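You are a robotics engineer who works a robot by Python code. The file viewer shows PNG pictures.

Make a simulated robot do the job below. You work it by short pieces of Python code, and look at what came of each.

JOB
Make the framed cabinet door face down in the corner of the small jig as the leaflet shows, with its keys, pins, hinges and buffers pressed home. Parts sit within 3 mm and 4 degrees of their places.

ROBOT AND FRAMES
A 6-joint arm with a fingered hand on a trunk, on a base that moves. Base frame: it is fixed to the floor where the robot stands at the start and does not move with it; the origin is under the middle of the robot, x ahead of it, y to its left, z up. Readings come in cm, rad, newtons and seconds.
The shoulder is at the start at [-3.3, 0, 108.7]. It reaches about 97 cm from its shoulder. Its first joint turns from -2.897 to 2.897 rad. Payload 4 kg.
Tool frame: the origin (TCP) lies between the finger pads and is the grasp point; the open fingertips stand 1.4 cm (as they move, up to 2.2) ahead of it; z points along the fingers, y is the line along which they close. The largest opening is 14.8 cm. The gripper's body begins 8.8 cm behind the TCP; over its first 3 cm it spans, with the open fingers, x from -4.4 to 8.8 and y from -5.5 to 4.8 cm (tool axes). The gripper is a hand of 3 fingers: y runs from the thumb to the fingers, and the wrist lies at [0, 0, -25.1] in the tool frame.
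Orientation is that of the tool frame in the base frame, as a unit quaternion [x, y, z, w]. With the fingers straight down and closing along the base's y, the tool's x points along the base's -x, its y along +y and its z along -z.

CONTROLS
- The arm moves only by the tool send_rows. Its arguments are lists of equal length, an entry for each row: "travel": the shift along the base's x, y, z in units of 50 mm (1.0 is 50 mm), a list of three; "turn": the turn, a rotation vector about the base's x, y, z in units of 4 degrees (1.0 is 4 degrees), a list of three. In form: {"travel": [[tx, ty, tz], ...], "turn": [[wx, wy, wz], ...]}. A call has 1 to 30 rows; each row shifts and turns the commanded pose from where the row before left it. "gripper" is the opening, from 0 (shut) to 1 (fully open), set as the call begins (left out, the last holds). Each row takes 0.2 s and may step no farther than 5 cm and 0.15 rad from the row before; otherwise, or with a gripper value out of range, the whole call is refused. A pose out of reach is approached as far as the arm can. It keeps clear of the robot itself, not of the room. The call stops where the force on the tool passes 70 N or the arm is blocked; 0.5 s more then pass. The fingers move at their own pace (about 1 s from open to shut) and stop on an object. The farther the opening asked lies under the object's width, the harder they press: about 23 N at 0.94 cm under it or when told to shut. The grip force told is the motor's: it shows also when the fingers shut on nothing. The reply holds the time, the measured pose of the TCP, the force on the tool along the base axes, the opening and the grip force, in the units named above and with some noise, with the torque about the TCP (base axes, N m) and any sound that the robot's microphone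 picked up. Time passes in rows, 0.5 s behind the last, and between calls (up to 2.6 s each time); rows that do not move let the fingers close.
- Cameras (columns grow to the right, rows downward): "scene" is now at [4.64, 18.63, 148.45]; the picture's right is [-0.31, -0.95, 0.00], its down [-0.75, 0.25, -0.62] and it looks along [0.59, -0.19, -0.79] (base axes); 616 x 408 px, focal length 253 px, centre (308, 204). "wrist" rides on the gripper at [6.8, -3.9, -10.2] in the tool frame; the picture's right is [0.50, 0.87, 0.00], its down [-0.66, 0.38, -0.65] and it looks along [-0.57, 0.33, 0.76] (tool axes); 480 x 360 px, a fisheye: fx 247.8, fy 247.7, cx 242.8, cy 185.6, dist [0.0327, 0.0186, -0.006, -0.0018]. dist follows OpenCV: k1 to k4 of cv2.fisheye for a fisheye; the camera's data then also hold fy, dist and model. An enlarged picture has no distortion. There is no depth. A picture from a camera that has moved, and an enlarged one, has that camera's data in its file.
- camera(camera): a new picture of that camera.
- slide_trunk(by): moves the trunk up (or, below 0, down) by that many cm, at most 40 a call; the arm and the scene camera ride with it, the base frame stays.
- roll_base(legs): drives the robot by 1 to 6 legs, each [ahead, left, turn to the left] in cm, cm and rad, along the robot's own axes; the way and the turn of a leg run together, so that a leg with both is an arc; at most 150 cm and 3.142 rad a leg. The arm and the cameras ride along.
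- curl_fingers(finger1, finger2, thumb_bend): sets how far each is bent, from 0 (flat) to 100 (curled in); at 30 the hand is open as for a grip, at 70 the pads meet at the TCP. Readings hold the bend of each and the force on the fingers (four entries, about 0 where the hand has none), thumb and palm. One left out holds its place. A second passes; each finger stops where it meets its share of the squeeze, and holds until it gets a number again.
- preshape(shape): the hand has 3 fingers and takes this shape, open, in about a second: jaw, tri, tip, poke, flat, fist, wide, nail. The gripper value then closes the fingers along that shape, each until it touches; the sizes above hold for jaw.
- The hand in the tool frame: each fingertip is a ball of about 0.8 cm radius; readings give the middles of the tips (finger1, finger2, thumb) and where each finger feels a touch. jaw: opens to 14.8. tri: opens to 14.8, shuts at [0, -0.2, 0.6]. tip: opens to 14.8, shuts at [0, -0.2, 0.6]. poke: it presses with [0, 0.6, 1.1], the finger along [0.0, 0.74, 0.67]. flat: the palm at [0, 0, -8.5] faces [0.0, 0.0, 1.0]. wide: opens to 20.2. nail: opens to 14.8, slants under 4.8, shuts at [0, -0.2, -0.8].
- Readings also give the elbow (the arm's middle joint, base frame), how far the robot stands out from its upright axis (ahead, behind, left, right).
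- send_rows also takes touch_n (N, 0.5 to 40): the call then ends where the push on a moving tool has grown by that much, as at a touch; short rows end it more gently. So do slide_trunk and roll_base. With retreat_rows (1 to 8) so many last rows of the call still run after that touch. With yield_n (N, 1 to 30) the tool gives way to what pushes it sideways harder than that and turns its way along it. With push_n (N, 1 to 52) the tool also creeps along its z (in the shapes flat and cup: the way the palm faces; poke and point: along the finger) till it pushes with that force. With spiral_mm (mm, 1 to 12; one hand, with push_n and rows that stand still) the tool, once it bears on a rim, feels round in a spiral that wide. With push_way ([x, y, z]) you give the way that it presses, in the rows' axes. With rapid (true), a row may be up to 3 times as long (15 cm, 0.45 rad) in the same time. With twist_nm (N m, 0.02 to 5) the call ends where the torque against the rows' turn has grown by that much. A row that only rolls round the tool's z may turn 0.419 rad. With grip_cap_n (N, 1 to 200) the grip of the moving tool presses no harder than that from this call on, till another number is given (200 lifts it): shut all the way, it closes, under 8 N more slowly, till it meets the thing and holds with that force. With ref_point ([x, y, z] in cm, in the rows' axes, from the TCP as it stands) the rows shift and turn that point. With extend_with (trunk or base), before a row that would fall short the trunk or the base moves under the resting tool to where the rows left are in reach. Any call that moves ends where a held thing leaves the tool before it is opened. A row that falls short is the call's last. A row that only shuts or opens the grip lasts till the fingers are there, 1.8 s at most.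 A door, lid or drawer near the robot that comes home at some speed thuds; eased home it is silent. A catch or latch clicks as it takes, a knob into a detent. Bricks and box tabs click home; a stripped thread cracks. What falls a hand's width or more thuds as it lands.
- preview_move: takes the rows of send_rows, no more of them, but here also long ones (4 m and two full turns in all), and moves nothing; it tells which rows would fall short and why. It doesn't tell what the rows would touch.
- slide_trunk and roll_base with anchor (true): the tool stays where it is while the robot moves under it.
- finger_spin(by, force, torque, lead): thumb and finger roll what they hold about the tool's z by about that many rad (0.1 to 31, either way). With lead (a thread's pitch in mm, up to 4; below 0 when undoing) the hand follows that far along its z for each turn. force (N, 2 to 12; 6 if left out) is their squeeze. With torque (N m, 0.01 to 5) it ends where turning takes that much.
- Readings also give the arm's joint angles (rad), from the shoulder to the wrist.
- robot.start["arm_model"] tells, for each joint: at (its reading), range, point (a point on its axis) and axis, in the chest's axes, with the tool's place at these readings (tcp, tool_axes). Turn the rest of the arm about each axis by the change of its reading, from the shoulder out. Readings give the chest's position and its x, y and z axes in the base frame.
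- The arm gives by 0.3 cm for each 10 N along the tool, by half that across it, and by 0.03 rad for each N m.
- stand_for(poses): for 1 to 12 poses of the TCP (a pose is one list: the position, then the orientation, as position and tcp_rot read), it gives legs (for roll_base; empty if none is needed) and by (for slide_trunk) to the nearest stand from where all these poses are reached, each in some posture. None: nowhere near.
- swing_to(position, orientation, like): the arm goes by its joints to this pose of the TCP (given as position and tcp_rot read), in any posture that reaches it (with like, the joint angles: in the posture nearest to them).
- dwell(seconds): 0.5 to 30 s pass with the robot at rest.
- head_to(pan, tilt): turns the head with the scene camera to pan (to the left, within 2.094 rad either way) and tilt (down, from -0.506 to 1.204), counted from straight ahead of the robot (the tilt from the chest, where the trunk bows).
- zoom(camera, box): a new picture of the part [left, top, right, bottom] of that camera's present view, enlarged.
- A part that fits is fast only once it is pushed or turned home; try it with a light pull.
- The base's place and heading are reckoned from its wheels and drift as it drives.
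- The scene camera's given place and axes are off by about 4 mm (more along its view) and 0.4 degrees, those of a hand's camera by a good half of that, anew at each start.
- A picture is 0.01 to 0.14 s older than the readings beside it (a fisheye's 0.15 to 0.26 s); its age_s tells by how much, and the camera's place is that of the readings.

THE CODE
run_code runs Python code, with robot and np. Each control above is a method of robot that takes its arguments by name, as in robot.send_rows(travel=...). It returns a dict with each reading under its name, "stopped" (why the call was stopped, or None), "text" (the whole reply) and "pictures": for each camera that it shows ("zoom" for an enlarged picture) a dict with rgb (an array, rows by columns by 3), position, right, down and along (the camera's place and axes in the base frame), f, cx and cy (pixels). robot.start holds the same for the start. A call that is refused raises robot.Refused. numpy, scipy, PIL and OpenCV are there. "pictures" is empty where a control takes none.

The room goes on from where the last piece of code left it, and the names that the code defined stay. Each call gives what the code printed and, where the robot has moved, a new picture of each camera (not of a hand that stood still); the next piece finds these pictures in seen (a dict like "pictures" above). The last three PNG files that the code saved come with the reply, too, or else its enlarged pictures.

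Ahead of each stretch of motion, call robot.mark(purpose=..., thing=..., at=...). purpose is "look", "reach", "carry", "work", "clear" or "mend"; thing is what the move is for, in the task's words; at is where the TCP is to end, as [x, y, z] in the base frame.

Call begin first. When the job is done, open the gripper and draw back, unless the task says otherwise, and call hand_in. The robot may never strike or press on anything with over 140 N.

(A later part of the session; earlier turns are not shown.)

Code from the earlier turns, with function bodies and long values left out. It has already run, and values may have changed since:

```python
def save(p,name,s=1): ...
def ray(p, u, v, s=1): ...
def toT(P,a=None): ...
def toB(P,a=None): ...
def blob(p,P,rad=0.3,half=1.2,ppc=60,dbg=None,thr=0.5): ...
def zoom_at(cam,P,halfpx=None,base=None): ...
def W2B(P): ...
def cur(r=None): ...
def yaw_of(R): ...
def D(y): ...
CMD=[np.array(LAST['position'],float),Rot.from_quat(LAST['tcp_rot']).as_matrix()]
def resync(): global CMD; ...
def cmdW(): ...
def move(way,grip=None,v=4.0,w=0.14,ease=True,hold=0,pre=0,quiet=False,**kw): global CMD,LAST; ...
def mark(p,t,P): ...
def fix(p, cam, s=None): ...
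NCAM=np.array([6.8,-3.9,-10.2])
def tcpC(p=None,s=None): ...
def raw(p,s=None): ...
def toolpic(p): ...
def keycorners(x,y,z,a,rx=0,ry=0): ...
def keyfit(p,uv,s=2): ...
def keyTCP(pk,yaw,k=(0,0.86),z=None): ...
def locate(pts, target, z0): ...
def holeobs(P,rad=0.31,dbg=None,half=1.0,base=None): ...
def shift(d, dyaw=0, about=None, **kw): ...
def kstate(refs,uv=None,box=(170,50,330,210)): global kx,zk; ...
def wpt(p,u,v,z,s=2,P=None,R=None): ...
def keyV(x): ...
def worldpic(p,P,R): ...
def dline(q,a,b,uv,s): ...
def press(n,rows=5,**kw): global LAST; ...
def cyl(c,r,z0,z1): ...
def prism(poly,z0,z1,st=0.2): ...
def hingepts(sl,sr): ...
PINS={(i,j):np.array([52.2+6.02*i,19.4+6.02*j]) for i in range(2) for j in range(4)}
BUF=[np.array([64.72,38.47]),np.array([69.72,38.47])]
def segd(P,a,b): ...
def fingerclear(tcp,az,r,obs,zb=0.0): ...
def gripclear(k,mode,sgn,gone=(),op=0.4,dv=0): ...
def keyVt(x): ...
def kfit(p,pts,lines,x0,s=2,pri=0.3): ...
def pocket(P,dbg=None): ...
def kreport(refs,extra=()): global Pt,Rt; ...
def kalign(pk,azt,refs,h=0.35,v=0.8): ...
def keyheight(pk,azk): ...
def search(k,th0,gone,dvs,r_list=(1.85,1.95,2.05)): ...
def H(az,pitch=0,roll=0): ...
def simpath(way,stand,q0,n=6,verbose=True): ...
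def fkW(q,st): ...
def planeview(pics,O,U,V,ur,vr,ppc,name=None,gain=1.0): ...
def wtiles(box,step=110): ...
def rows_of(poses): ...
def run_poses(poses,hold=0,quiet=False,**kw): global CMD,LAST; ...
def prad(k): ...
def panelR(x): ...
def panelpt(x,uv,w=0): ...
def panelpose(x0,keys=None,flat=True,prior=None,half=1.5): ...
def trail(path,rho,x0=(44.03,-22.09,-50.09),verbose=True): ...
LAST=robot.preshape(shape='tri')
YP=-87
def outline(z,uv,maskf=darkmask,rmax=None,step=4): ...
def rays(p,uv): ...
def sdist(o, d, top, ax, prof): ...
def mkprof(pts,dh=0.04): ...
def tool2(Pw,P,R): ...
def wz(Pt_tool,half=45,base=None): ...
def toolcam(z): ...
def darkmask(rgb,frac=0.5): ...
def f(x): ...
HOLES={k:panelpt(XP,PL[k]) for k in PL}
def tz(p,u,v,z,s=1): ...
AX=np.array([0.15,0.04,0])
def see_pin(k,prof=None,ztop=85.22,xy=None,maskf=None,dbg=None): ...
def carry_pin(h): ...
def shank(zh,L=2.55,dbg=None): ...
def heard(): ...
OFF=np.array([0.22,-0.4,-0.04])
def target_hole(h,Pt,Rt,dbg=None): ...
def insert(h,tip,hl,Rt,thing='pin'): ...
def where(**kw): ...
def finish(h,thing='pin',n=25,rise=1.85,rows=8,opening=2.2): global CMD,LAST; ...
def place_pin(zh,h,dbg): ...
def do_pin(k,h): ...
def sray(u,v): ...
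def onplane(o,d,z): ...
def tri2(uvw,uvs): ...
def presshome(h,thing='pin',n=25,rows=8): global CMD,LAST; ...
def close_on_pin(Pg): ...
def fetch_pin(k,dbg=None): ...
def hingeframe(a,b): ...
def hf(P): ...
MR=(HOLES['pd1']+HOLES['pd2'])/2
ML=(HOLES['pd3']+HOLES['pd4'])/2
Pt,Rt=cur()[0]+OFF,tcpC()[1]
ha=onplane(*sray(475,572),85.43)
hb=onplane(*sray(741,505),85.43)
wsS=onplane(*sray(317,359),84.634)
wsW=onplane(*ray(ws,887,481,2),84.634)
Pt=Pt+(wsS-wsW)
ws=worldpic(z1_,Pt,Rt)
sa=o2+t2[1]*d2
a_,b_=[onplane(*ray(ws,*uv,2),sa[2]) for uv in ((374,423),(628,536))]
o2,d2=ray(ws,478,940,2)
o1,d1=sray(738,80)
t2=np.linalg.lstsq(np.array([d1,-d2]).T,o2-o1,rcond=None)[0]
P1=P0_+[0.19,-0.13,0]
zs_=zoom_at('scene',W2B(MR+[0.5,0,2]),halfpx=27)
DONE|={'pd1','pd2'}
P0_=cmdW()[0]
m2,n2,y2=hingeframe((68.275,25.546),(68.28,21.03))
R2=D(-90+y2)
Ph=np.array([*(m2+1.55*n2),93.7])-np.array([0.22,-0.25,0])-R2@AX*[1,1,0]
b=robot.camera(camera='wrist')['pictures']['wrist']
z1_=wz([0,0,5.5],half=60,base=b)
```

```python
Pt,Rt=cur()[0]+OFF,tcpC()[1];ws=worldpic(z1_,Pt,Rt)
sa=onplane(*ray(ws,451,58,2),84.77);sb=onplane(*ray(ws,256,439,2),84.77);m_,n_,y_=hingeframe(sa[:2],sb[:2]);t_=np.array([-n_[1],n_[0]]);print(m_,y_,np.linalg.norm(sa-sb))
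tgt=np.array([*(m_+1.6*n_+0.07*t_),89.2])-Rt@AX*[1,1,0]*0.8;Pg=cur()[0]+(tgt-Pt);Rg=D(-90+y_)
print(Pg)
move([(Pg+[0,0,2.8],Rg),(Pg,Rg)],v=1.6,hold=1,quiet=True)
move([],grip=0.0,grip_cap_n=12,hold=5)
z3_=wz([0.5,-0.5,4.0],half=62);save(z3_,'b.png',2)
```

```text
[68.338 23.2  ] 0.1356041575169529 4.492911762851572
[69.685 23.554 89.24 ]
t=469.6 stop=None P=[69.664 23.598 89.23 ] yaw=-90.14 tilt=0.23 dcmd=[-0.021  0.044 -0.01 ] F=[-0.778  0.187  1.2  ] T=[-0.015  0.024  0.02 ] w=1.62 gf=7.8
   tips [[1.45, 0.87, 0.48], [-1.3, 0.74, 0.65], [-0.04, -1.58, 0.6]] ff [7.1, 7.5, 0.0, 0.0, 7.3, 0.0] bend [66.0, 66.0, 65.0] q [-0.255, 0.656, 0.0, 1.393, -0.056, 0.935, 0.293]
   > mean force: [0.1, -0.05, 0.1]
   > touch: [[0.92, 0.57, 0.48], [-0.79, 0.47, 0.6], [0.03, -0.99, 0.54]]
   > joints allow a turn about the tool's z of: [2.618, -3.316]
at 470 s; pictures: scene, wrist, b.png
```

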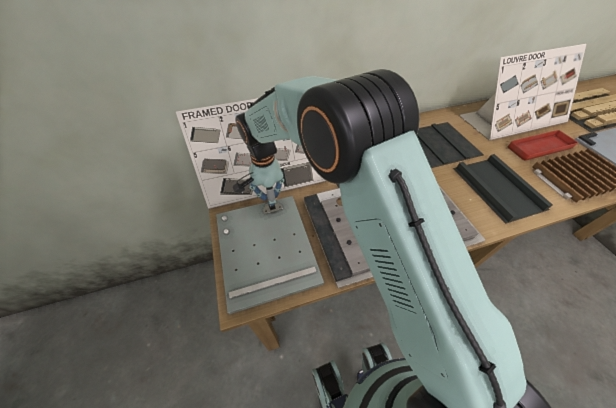

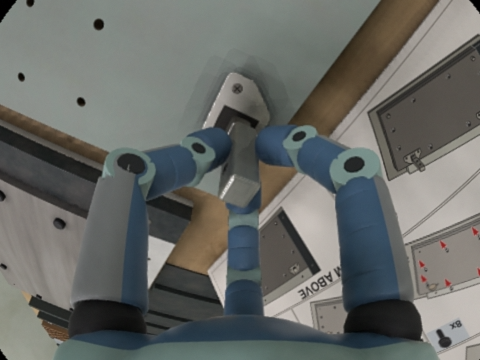

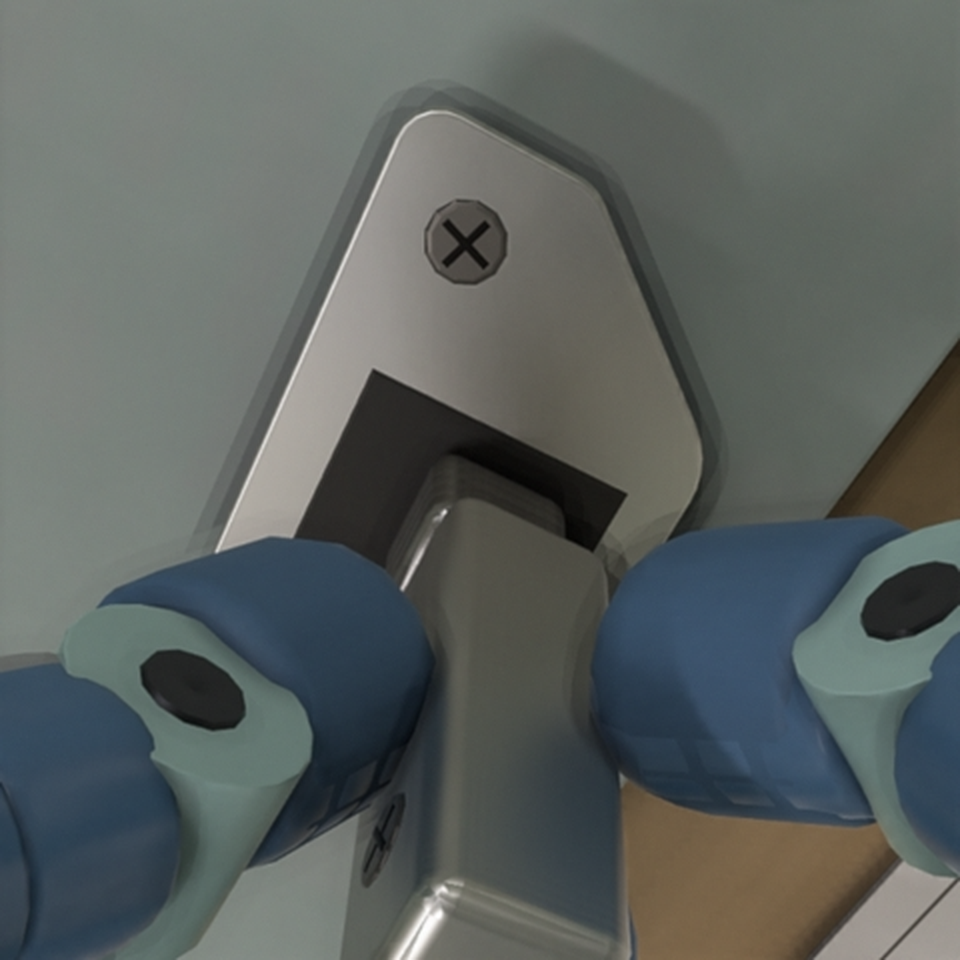

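```python
Pt,Rt=cur()[0]+OFF,tcpC()[1]
ws=worldpic(z3_,Pt,Rt);a_,b_=[onplane(*ray(ws,*uv,2),84.77) for uv in ((373,369),(628,494))];yy=np.degrees(np.arctan2(*(b_-a_)[[1,0]]));print(a_,b_,yy)
nn=(b_-a_)[:2]/np.linalg.norm((b_-a_)[:2]);tt=np.array([-nn[1],nn[0]]);mm=a_[:2]+0.22*nn-0.94*tt
Ht=tool2([*mm,84.77],Pt,Rt);print(Ht)
Rh=D(yaw_of(Rt)-yy+0.18)
Ph=ML+[0.08,-0.05,1.22+0.95]-Rh@Ht-OFF;print(Ph,yaw_of(Rh))
P0_=cmdW()[0]
mark('carry','hinge',Ph-[0,0,1.95])
move([(P0_+[0,0,1.5],None),(P0_+[-0.3,-1,3.7],None),(Ph+[0.8,4,1.0],Rh),(Ph,Rh)],v=4.0,hold=3)
b=robot.camera(camera='wrist')['pictures']['wrist']
z1_=wz([0.5,-0.5,5.0],half=75,base=b);save(z1_,'a.png',2)
zs_=zoom_at('scene',W2B(ML+[0.5,0,2]),halfpx=27);save(zs_,'b.png',2)
```

```text
[67.976 24.232 84.77 ] [70.504 24.352 84.77 ] 2.721142381728085
[ 0.116 -1.642  4.42 ]
[64.7    2.012 92.06 ] -92.59337674315154
t=471.9 stop=None P=[64.777  2.094 92.05 ] yaw=-92.50 tilt=0.41 dcmd=[ 0.077  0.083 -0.01 ] F=[ 0.245 -0.265 -0.3  ] T=[ 0.01  -0.002  0.01 ] w=1.61 gf=11.4
   tips [[1.45, 0.87, 0.48], [-1.3, 0.74, 0.65], [-0.07, -1.57, 0.54]] ff [10.2, 10.5, 0.0, 0.0, 10.3, 0.0] bend [66.0, 66.0, 66.0] q [0.136, 0.461, 0.0, 1.67, 0.028, 0.845, -0.105]
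   > mean force: [0.21, -0.27, -0.81]
   > touch: [[0.86, 0.51, 0.47], [-0.81, 0.6, 0.57], [0.01, -0.87, 0.44]]
   > joints allow a turn about the tool's z of: [2.967, -2.793]
at 472 s; pictures: scene, wrist, a.png, b.png
```

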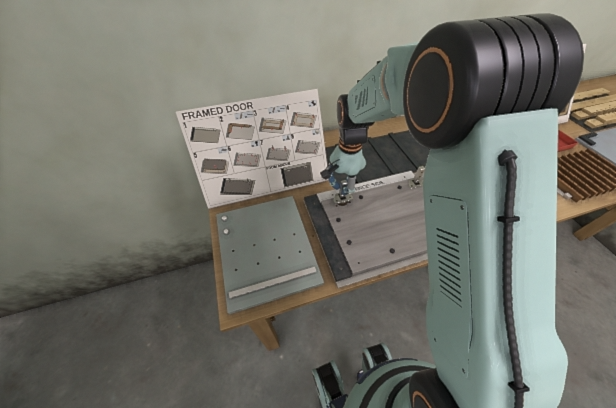

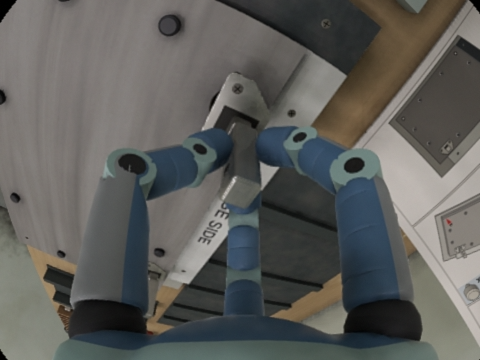

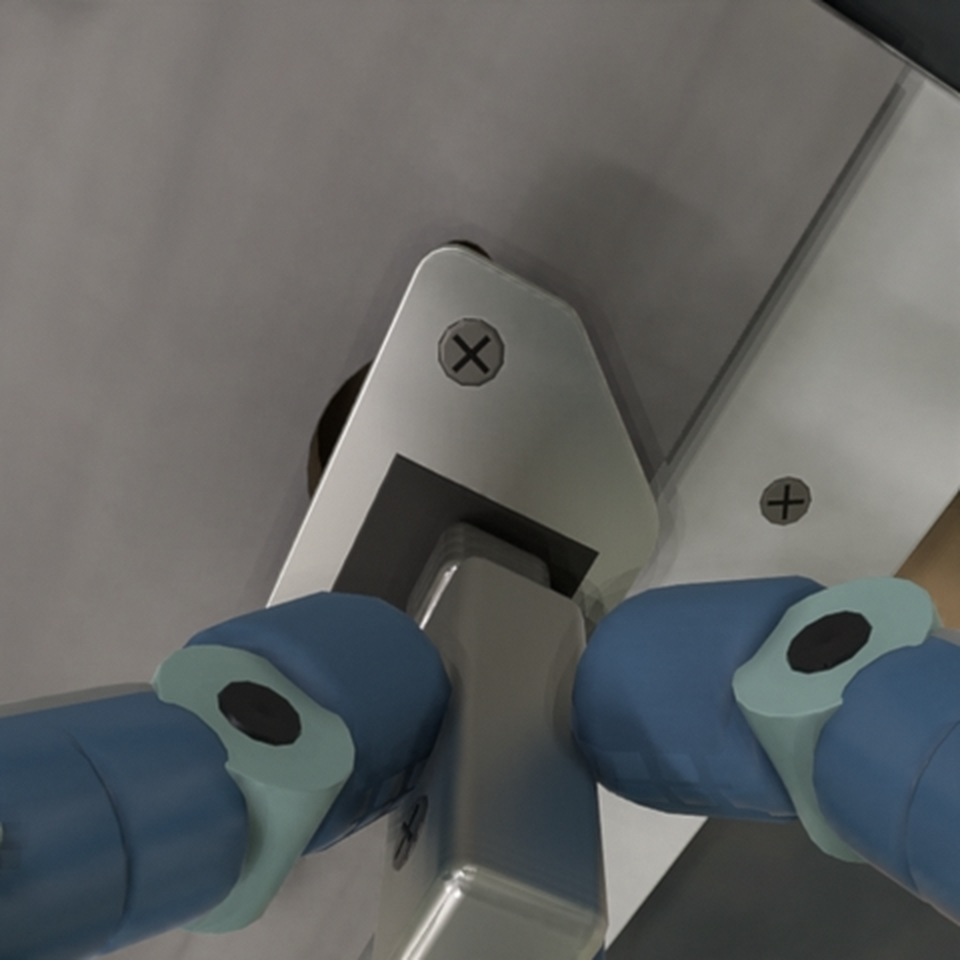

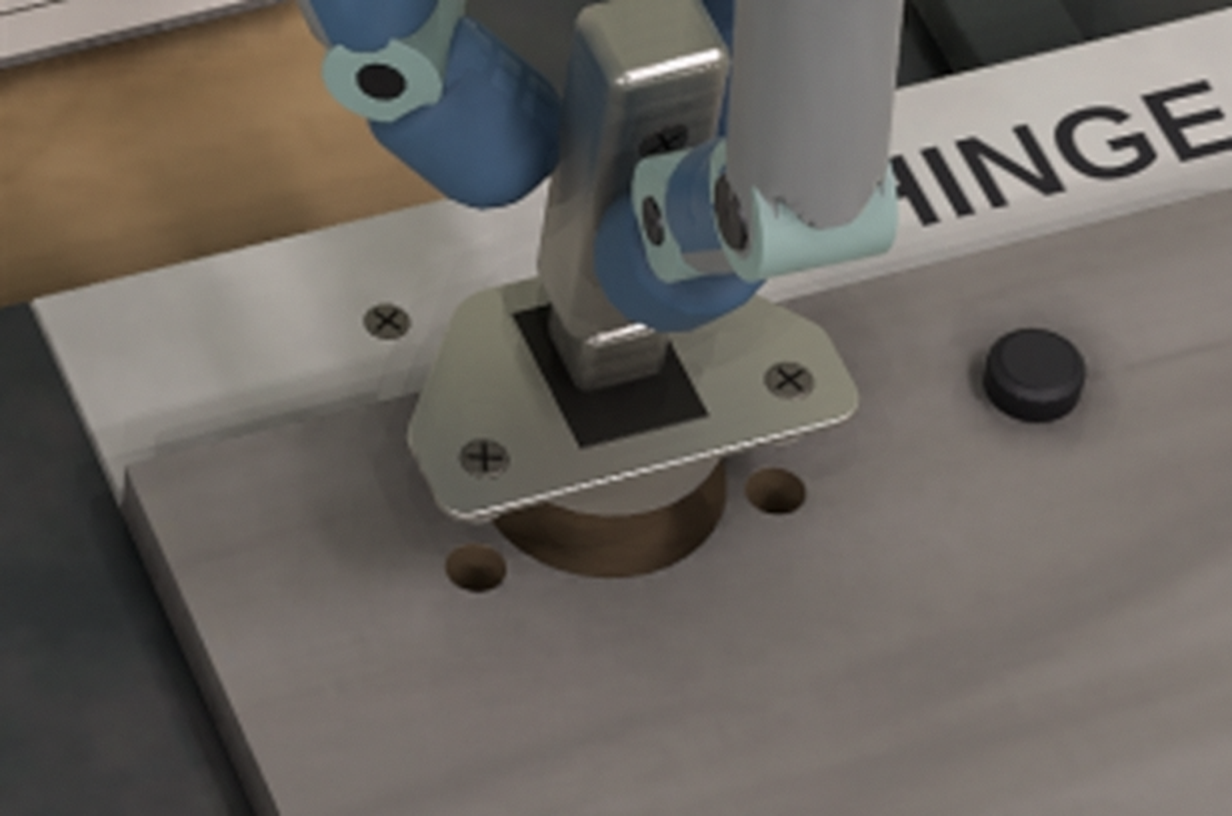

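```python
fs=fix(zs_,'scene');Pt,Rt=cur()[0]+OFF,tcpC()[1]
ha=onplane(*sray(476,568),85.43);hb=onplane(*sray(776,491),85.43);print(ha,hb,hingeframe(ha[:2],hb[:2]))
wsS=onplane(*sray(387,321),84.634);ws=worldpic(z1_,Pt,Rt);wsW=onplane(*ray(ws,785,500,2),84.634)
Pt=Pt+(wsS-wsW);ws=worldpic(z1_,Pt,Rt);print('off',Pt-cur()[0])
o2,d2=ray(ws,471,352,2);o1,d1=sray(484,457);t2=np.linalg.lstsq(np.array([d1,-d2]).T,o2-o1,rcond=None)[0];sa=o2+t2[1]*d2;print('left screw',sa,o1+t2[0]*d1)
s1=onplane(*sray(484,457),sa[2]);s2=onplane(*sray(789,380),sa[2]);print(s1-ha,s2-hb,hingeframe(s1[:2],s2[:2])[2])
e_=((s1-ha)+(s2-hb))/2
assert np.linalg.norm(e_[:2])<0.5 and abs(hingeframe(s1[:2],s2[:2])[2]-hingeframe(ha[:2],hb[:2])[2])<1.2 and 2.0<e_[2]<2.7
resync();P0_=cur()[0];P1=P0_-e_*[1,1,0]
mark('carry','hinge',P1-[0,0,e_[2]-0.2])
move([(P1-[0,0,e_[2]-1.65],None),(P1-[0,0,e_[2]+0.1],None)],v=0.35,ease=False,touch_n=11,hold=1)
print('lowered',P0_-cur()[0])
zs_=zoom_at('scene',W2B(ML+[0.5,0,2]),halfpx=27);save(zs_,'b.png',2)
```

```text
[63.162  4.112 85.43 ] [63.175 -0.418 85.43 ] (array([63.169,  1.847]), array([1.   , 0.003]), np.float64(0.1571842070870337))
off [ 0.128 -0.45  -0.04 ]
left screw [63.297  4.152 87.775] [63.299  4.17  87.77 ]
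[0.133 0.061 2.345] [0.131 0.087 2.345] 0.1330820127410521
t=474.0 stop=None P=[64.606  1.94  89.81 ] yaw=-92.50 tilt=0.41 dcmd=[-0.039 -0.08   0.205] F=[-0.128  0.751  4.8  ] T=[-0.019  0.005 -0.03 ] w=1.6 gf=11.6
   tips [[1.45, 0.87, 0.48], [-1.3, 0.74, 0.65], [-0.07, -1.57, 0.54]] ff [11.3, 11.1, 0.0, 0.1, 11.5, 0.1] bend [66.0, 66.0, 66.0] q [0.136, 0.492, 0.0, 1.688, 0.03, 0.796, -0.106]
   > touch: [[0.88, 0.45, 0.5], [-0.8, 0.58, 0.59], [0.04, -0.94, 0.41]]
   > joints allow a turn about the tool's z of: [2.967, -2.793]
lowered [0.171 0.154 2.24 ]
at 474 s; pictures: scene, wrist, b.png
```

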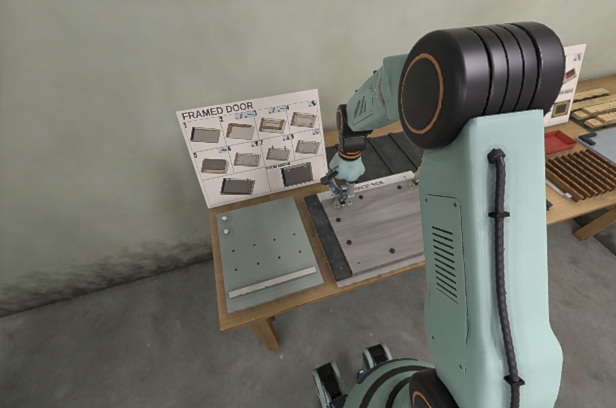

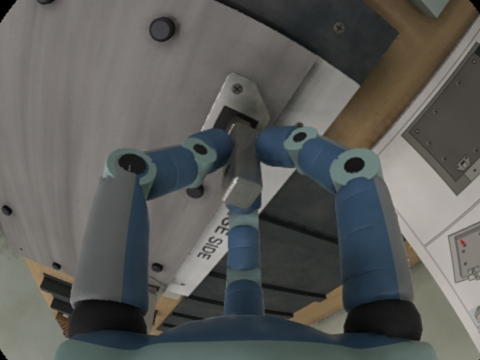

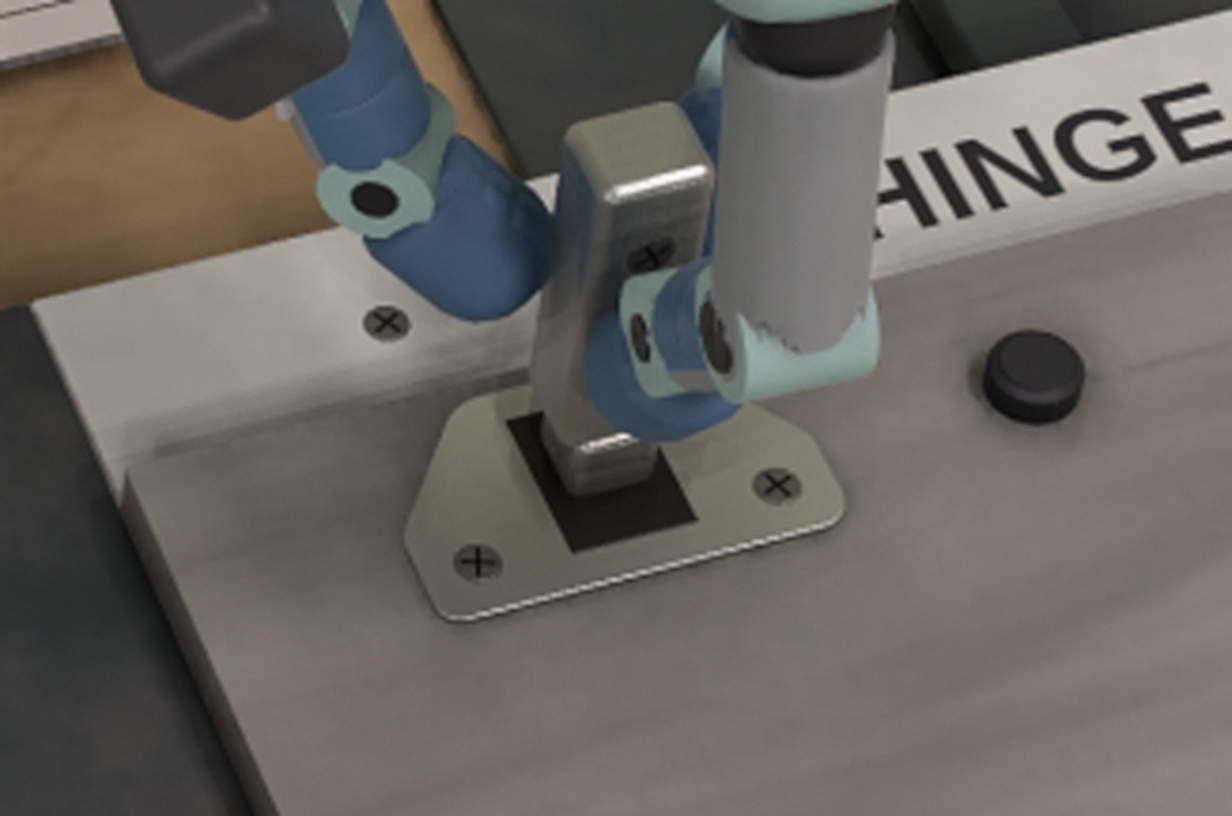

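```python
mark('work','hinge',cur()[0]-[0,0,0.1])
z0=cur()[0][2]
press(16,rows=5)
print(heard(),z0-cur()[0][2])
```

```text
t=475.2 stop=None P=[64.6    2.085 89.75 ] yaw=-92.41 tilt=0.57 dcmd=[-0.045  0.065  0.145] F=[-1.619 -0.742 16.7  ] T=[-0.014 -0.017 -0.01 ] w=1.7 gf=11.7
   tips [[1.45, 0.87, 0.48], [-1.3, 0.74, 0.65], [0.03, -1.46, 0.41]] ff [13.4, 13.0, 0.1, 0.0, 14.0, 0.0] bend [66.0, 67.0, 65.0] q [0.136, 0.494, 0.0, 1.689, 0.03, 0.789, -0.105]
   > mean force: [0.44, -0.26, 12.49]
   > touch: [[0.91, 0.57, 0.45], [-0.8, 0.63, 0.6], [-0.03, -0.9, 0.56]]
   > joints allow a turn about the tool's z of: [2.967, -2.793]
   > heard: snap
['heard: snap'] 0.060000000000002274
at 475 s; pictures: scene, wrist
```

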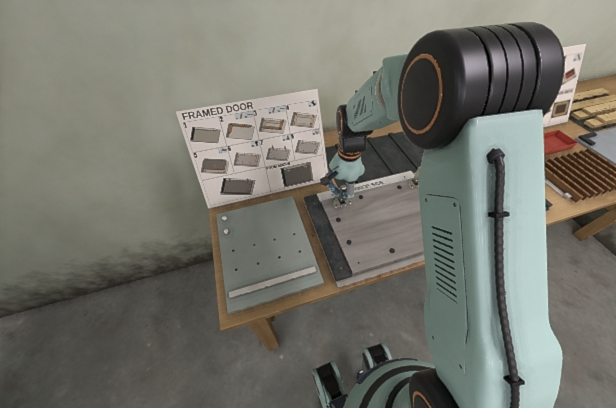

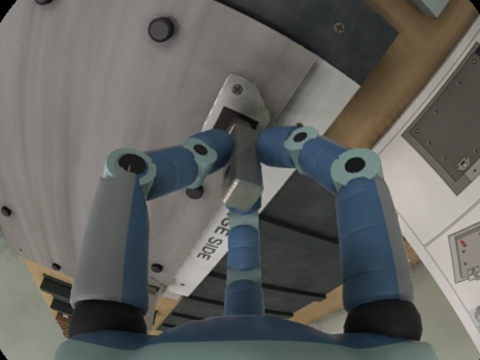

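```python
DONE|={'pd3','pd4'}
CMD[0]=CMD[0]-[0,0,0.6];P0_=cmdW()[0];print(BUF)
B1=np.array([64.72,38.47]);B2=np.array([69.72,38.47])
Ph=np.array([*B1,87.4])-np.array([0.2,-0.25,0])-D(YP)@AX*[1,1,0]
mark('clear','hinge',P0_+[0,0,5.3])
move([(P0_+[0,0,0.55],None)],grip=3.4/14.8,hold=3,quiet=True)
move([(P0_+[0,0,5.2],None)],v=2.2,quiet=True)
mark('reach','buffer',Ph-[0,0,2.3])
move([(P0_+[0,4,5.6],None),(Ph+[0,-5,3],D(YP)),(Ph,D(YP))],v=4.6,hold=3,grip=2.7/14.8)
CMD[0]=0.25*CMD[0]+0.75*np.array(LAST['position'])
b=robot.camera(camera='wrist')['pictures']['wrist'];Pt,Rt=cur()[0]+OFF,tcpC()[1]
z1_=wz(tool2([*B1,84.2],Pt,Rt),half=30,base=b);save(z1_,'a.png',2)
z2_=wz(tool2([*B2,84.2],Pt,Rt),half=30,base=b);save(z2_,'b.png',2)
zs_=zoom_at('scene',W2B([66,38.5,84.2]),halfpx=22);save(zs_,'c.png',2)
```

```text
[array([64.72, 38.47]), array([69.72, 38.47])]
t=480.2 stop=None P=[64.378 38.385 87.1  ] yaw=-87.11 tilt=0.41 dcmd=[-0.11  -0.183 -0.3  ] F=[-0.241 -0.148 -0.7  ] T=[-0.005 -0.019  0.   ] w=2.67 gf=0.0
   tips [[1.8, 0.97, 0.57], [-1.95, 1.1, 0.48], [0.07, -2.23, 0.67]] ff [0.0, 0.1, 0.0, 0.0, 0.0, 0.0] bend [63.0, 63.0, 63.0] q [-0.515, 0.723, 0.0, 1.358, -0.093, 0.929, 0.524]
   > mean force: [0.05, 0.02, 0.03]
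   > joints allow a turn about the tool's z of: [2.443, -3.491]
at 480 s; pictures: scene, wrist, a.png, b.png, c.png
```

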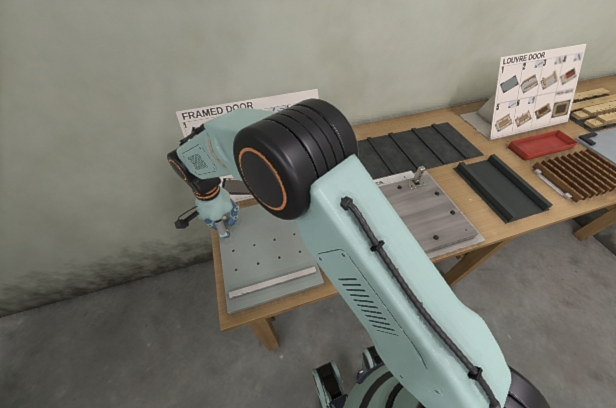

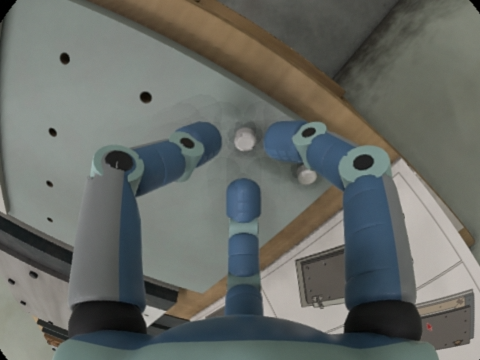

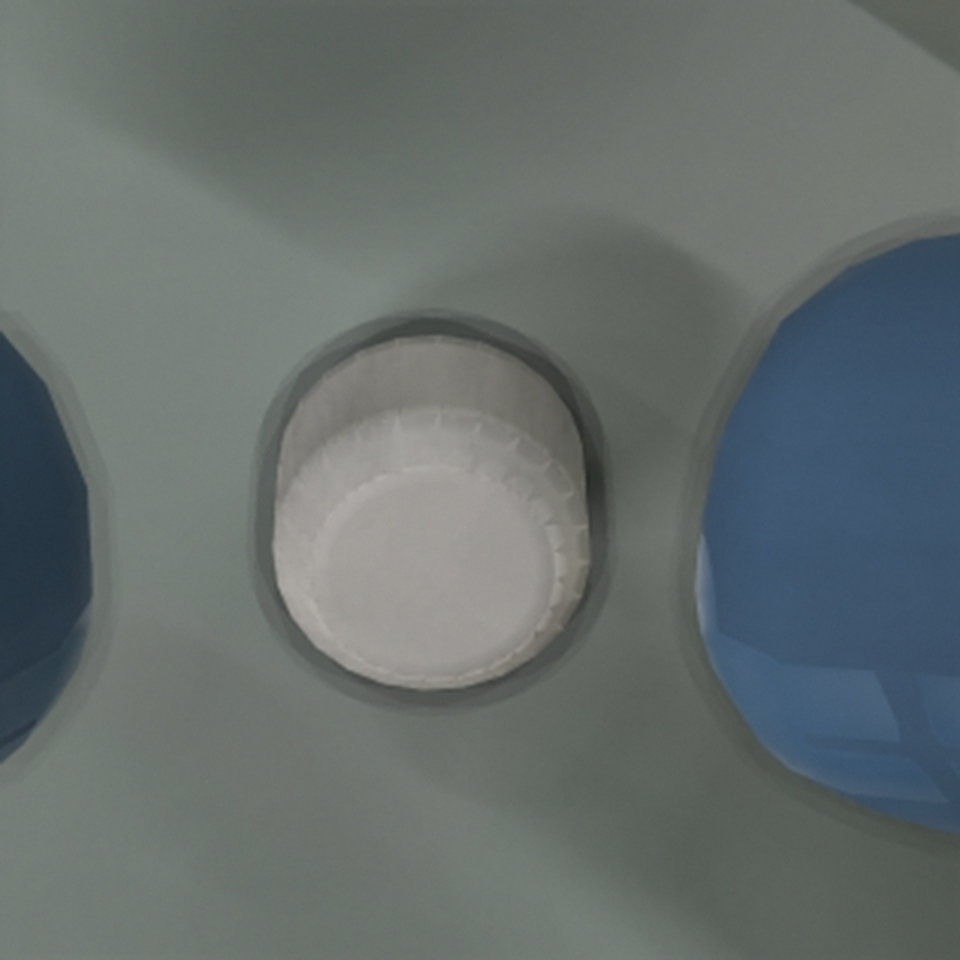

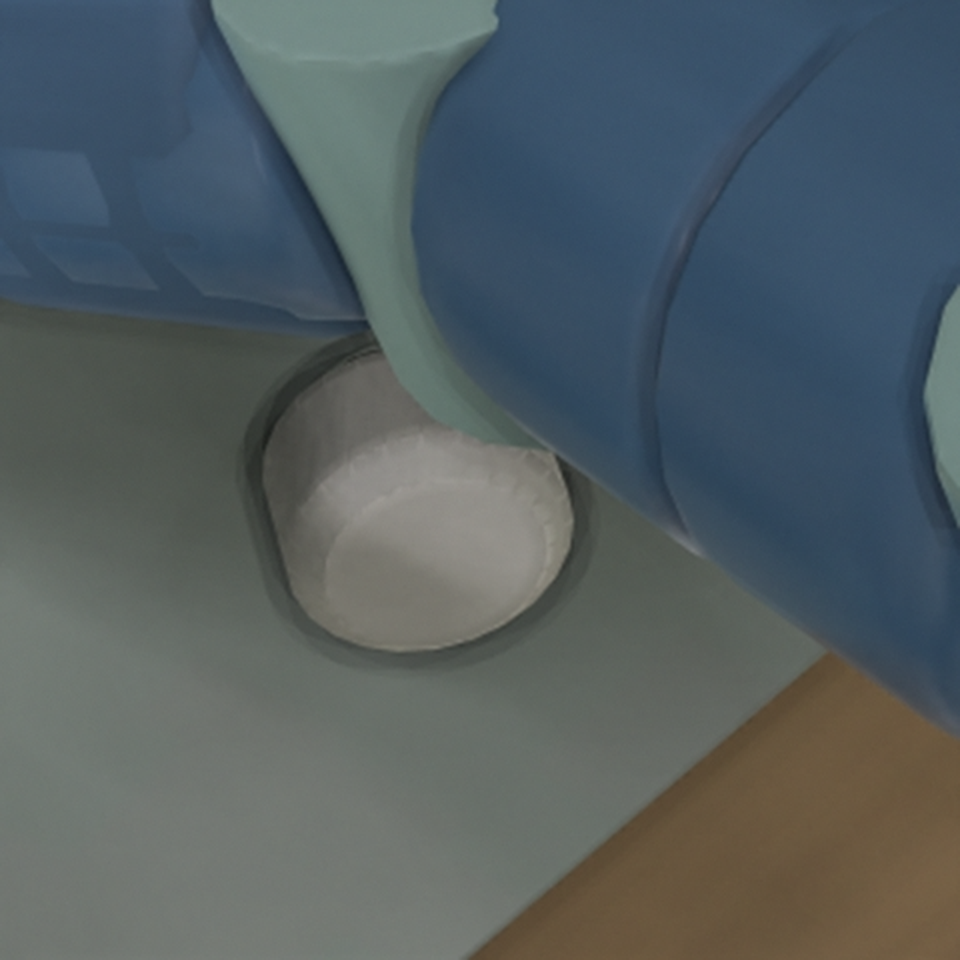

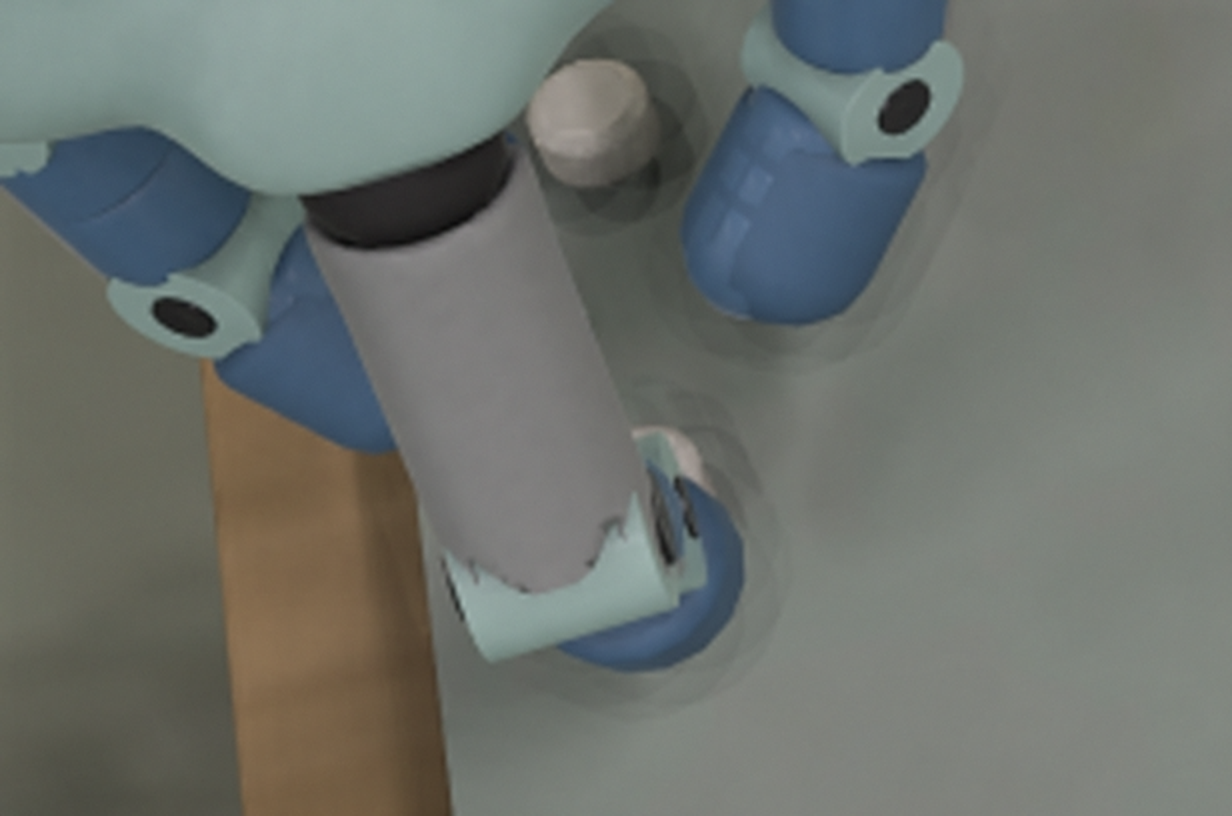

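```python
def trayobs(keys):
    b=robot.camera(camera='wrist')['pictures']['wrist'];Pq=cur()[0]+OFF;Rq=tcpC(b)[1];out=[]
    for k in keys:
        Pw=np.array([*PINS[k],83.55]);z_=wz(tool2(Pw,Pq,Rq),half=30,base=b)
        if z_ is None: continue
        wp=worldpic(z_,Pq,Rq);wb=dict(wp,position=toB(wp['position']),right=toB(wp['right']),down=toB(wp['down']),along=toB(wp['along']))
        r=blob(wb,toB(Pw),rad=0.4,half=1.1,thr=0.4)
        if r is not None: out.append((k,toT(r[0]),r[1]))
    return out,Pq,Rq
out,Pq,Rq=trayobs([(1,3),(0,3),(0,2),(0,1),(0,0),(1,0)])
for o_ in out: print(o_)
A_=np.array([o_[1][:2] for o_ in out]);G_=np.array([[6.0*k[0],6.0*k[1]] for k,*_ in out]);sc=np.sqrt(((A_-A_.mean(0))**2).sum()/((G_-G_.mean(0))**2).sum())
cz=(Pq+Rq@NCAM)[2];ztray=cz-(cz-83.55)/sc;print('scale',sc,'tray z in these coordinates',ztray)
for zz in (84.3,84.5,84.7):
    ws=worldpic(z1_,Pq,Rq);print(zz,onplane(*ray(ws,437,570,2),zz),np.linalg.norm(onplane(*ray(ws,274,545,2),zz-0.2)-onplane(*ray(ws,591,545,2),zz-0.2)),onplane(*ray(worldpic(z2_,Pq,Rq),437,562,2),zz))
fs=fix(zs_,'scene');print([onplane(*sray(588,95),zz) for zz in (84.3,84.5,84.7)])
```

```text
((1, 3), array([58.118, 37.321, 83.55 ]), np.float64(0.3801017239665053))
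((0, 3), array([52.16, 37.29, 83.55]), np.float64(0.38455359568754444))
((0, 2), array([52.188, 31.342, 83.55 ]), np.float64(0.38455359568754444))
((0, 1), array([52.216, 25.418, 83.55 ]), np.float64(0.3794614786664792))
((0, 0), array([52.239, 19.505, 83.55 ]), np.float64(0.37606761469144717))
((1, 0), array([59.744, 19.781, 83.55 ]), np.float64(0.5038812796066029))
scale 1.0016509762237895 tray z in these coordinates 83.57268053267559
84.3 [64.744 38.121 84.3  ] 1.3336365914787025 [69.865 38.133 84.3  ]
84.5 [64.678 38.22  84.5  ] 1.3134457773297414 [69.72  38.232 84.5  ]
84.7 [64.612 38.319 84.7  ] 1.2932549631808 [69.575 38.33  84.7  ]
[array([70.048, 38.505, 84.3  ]), array([69.892, 38.471, 84.5  ]), array([69.736, 38.436, 84.7  ])]
at 480 s; pictures: 2126_zoom.png, 2127_zoom.png, 2128_zoom.png
```

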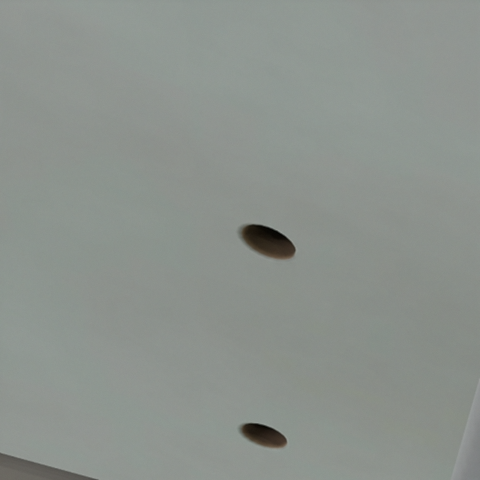

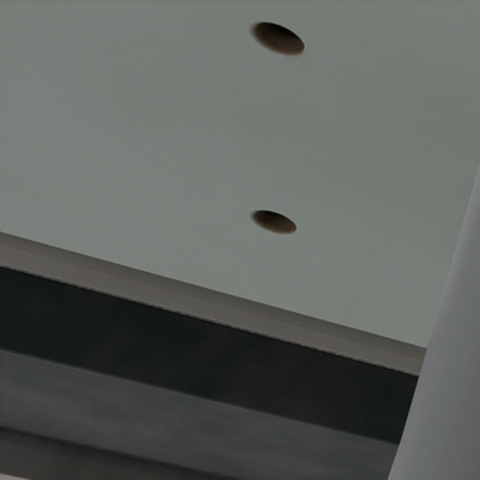

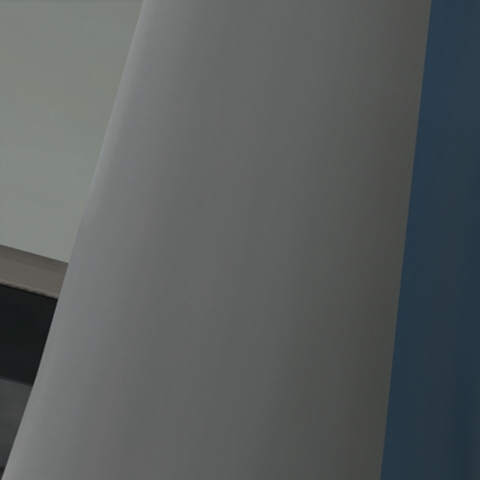

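```python
tgt=np.array([64.64,38.28,84.85])-Rq@(AX*0.8)*[1,1,0];Pg=cur()[0]+(tgt-Pq)
mark('reach','buffer',Pg)
move([(Pg+[0,0,0.7],D(YP))],v=1.2,quiet=True)
move([(Pg-[0,0,0.1],None)],v=0.25,ease=False,touch_n=2.5,hold=1)
z2_=wz([0,0,0.8],half=40);save(z2_,'a.png',2)
```

```text
t=482.6 stop=stopped in row 5: the force on the tool changed by as much as was asked; the commanded pose now lies on the row's line, as far along as the tool got P=[64.33  38.654 85.1  ] yaw=-87.11 tilt=0.41 dcmd=[-0.064  0.095  0.31 ] F=[ 0.801 -0.09   0.2  ] T=[ 0.017 -0.014 -0.02 ] w=2.69 gf=0.0
   tips [[1.8, 0.97, 0.57], [-1.95, 1.1, 0.48], [0.07, -2.23, 0.67]] ff [0.5, 0.0, 0.0, 0.1, 0.1, 0.1] bend [63.0, 63.0, 63.0] q [-0.515, 0.756, 0.0, 1.361, -0.096, 0.892, 0.527]
   > touch: [[1.48, 1.33, 1.51], -, -]
   > joints allow a turn about the tool's z of: [2.443, -3.491]
   > stopped in row 5: the force on the tool changed by as much as was asked; the commanded pose now lies on the row's line, as far along as the tool got
at 483 s; pictures: scene, wrist, a.png
```

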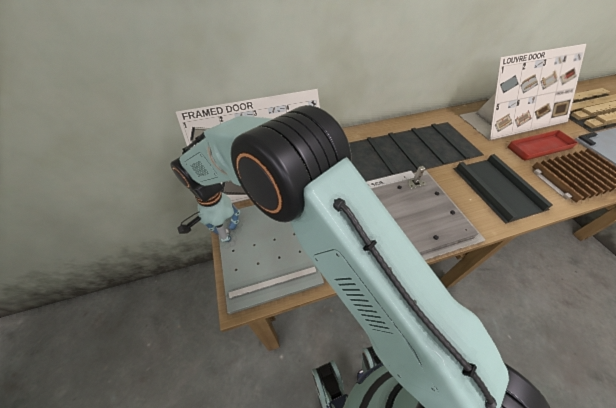

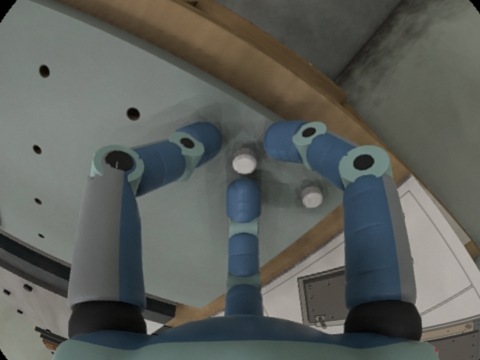

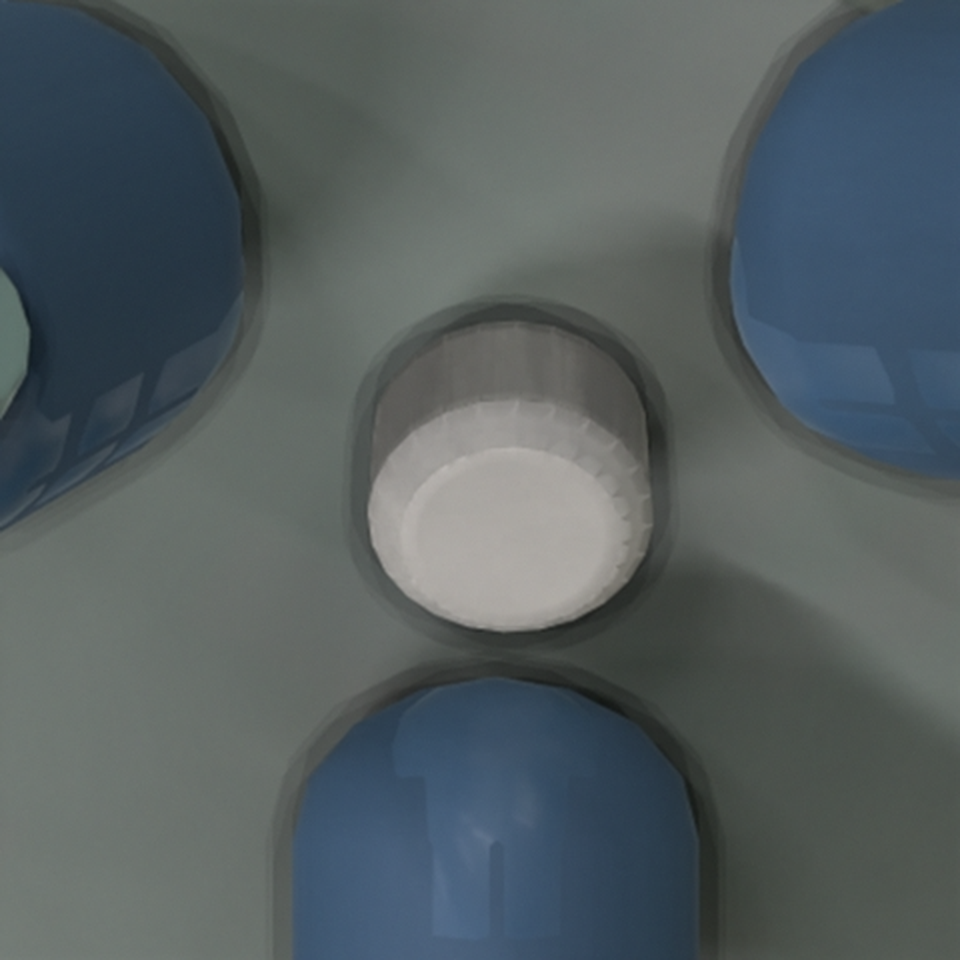

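```python
for zz in (0.3,0.4,0.5): print(tz(z2_,513,535,zz,2),np.linalg.norm(tz(z2_,368,515,zz+0.18,2)-tz(z2_,653,515,zz+0.18,2)))
resync();move([(cmdW()[0]+[0.05,0.03,-0.08],None)],grip=0.0,grip_cap_n=9,hold=5)
z2_=wz([0,0,0.8],half=40);save(z2_,'a.png',2)
```

```text
[0.167 0.076 0.3  ] 1.297030722279071
[0.104 0.114 0.4  ] 1.3091752046974137
[0.041 0.152 0.5  ] 1.3213196871157569
t=484.0 stop=None P=[64.43  38.599 84.89 ] yaw=-87.11 tilt=0.41 dcmd=[ 0.05  -0.085 -0.13 ] F=[ 0.077 -0.533  1.   ] T=[ 0.01  -0.002 -0.01 ] w=0.78 gf=9.3
   tips [[1.12, 0.56, 0.59], [-1.15, 0.52, 0.54], [0.03, -1.01, 0.51]] ff [9.0, 9.6, 0.1, 0.1, 8.1, 0.0] bend [68.0, 67.0, 68.0] q [-0.515, 0.757, 0.0, 1.356, -0.096, 0.894, 0.527]
   > mean force: [0.04, -0.19, 2.5]
   > touch: [[0.54, 0.48, 0.62], [-0.62, 0.39, 0.6], [-0.05, -0.36, 0.68]]
   > joints allow a turn about the tool's z of: [2.443, -3.491]
at 484 s; pictures: scene, wrist, a.png
```

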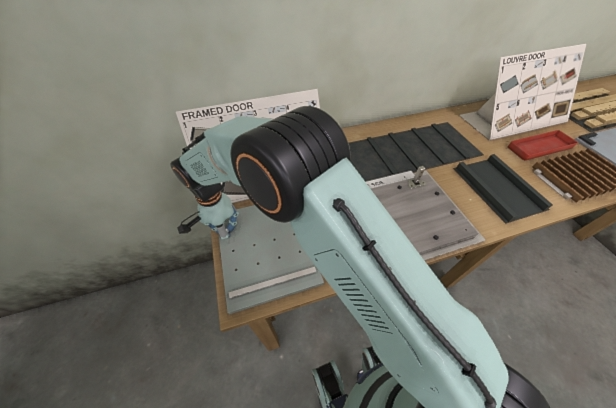

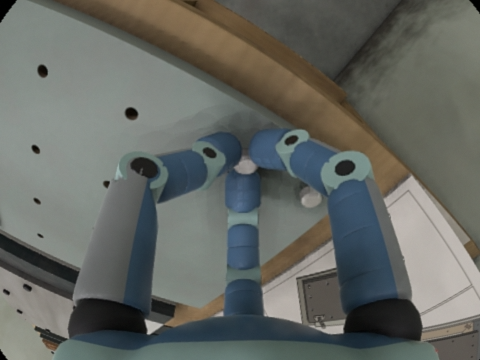

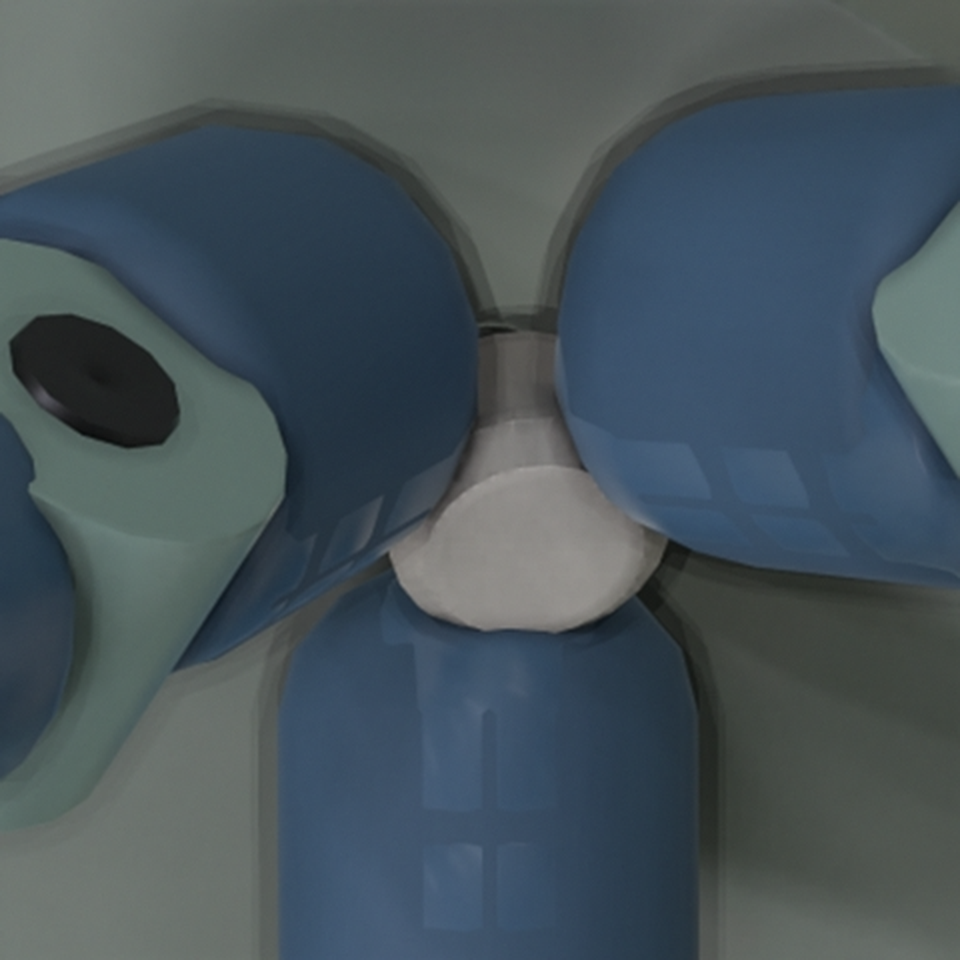

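```python
def carry_small(h,thing,zh=88.7,offx=np.array([0.15,-0.4,0])):
    P0=cmdW()[0];Ph=np.array([*HOLES[h][:2],zh])-offx-D(YP)@AX*[1,1,0]
    u=(Ph-P0)*[1,1,0];u/=np.linalg.norm(u)
    mark('carry',thing,Ph-[0,0,1.6])
    tr=[(P0+[0,0,0.5],D(YP)),(P0+[0,0,1.6],D(YP)),(P0+0.8*u+[0,0,3.3],D(YP))]
    A=P0+3.5*u+[0,0,4.4];B_=Ph-3.0*u+[0,0,0.6];n=int(np.ceil(np.linalg.norm(B_-A)/4.6))
    tr+=[(A+(B_-A)*i/n,D(YP)) for i in range(n+1)]+[(Ph-0.7*u+[0,0,0.2],D(YP)),(Ph,D(YP))]
    run_poses(tr,hold=3)
carry_small('pAb','buffer')
z1_=wz([0,0,1.7],half=36);save(z1_,'a.png',2)
zs_=zoom_at('scene',W2B(cur()[0]-[0,0,1.5]),halfpx=20);save(zs_,'b.png',2)
```

```text
t=488.7 stop=None P=[ 43.345 -28.87   88.7  ] yaw=-87.11 tilt=0.11 dcmd=[ 0.108 -0.084  0.   ] F=[-0.564  0.65   0.4  ] T=[ 0.005 -0.022 -0.01 ] w=0.86 gf=9.1
   tips [[1.12, 0.68, 0.47], [-1.08, 0.7, 0.62], [0.03, -1.01, 0.51]] ff [9.0, 9.0, 0.0, 0.1, 7.1, 0.0] bend [68.0, 67.0, 68.0] q [0.897, 0.487, 0.0, 1.852, 0.195, 0.71, -1.084]
   > mean force: [0.25, 0.01, -0.29]
   > touch: [[0.5, 0.38, 0.5], [-0.66, 0.39, 0.49], [0.02, -0.4, 0.54]]
   > joints allow a turn about the tool's z of: [4.014, -1.92]
at 489 s; pictures: scene, wrist, a.png, b.png
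```

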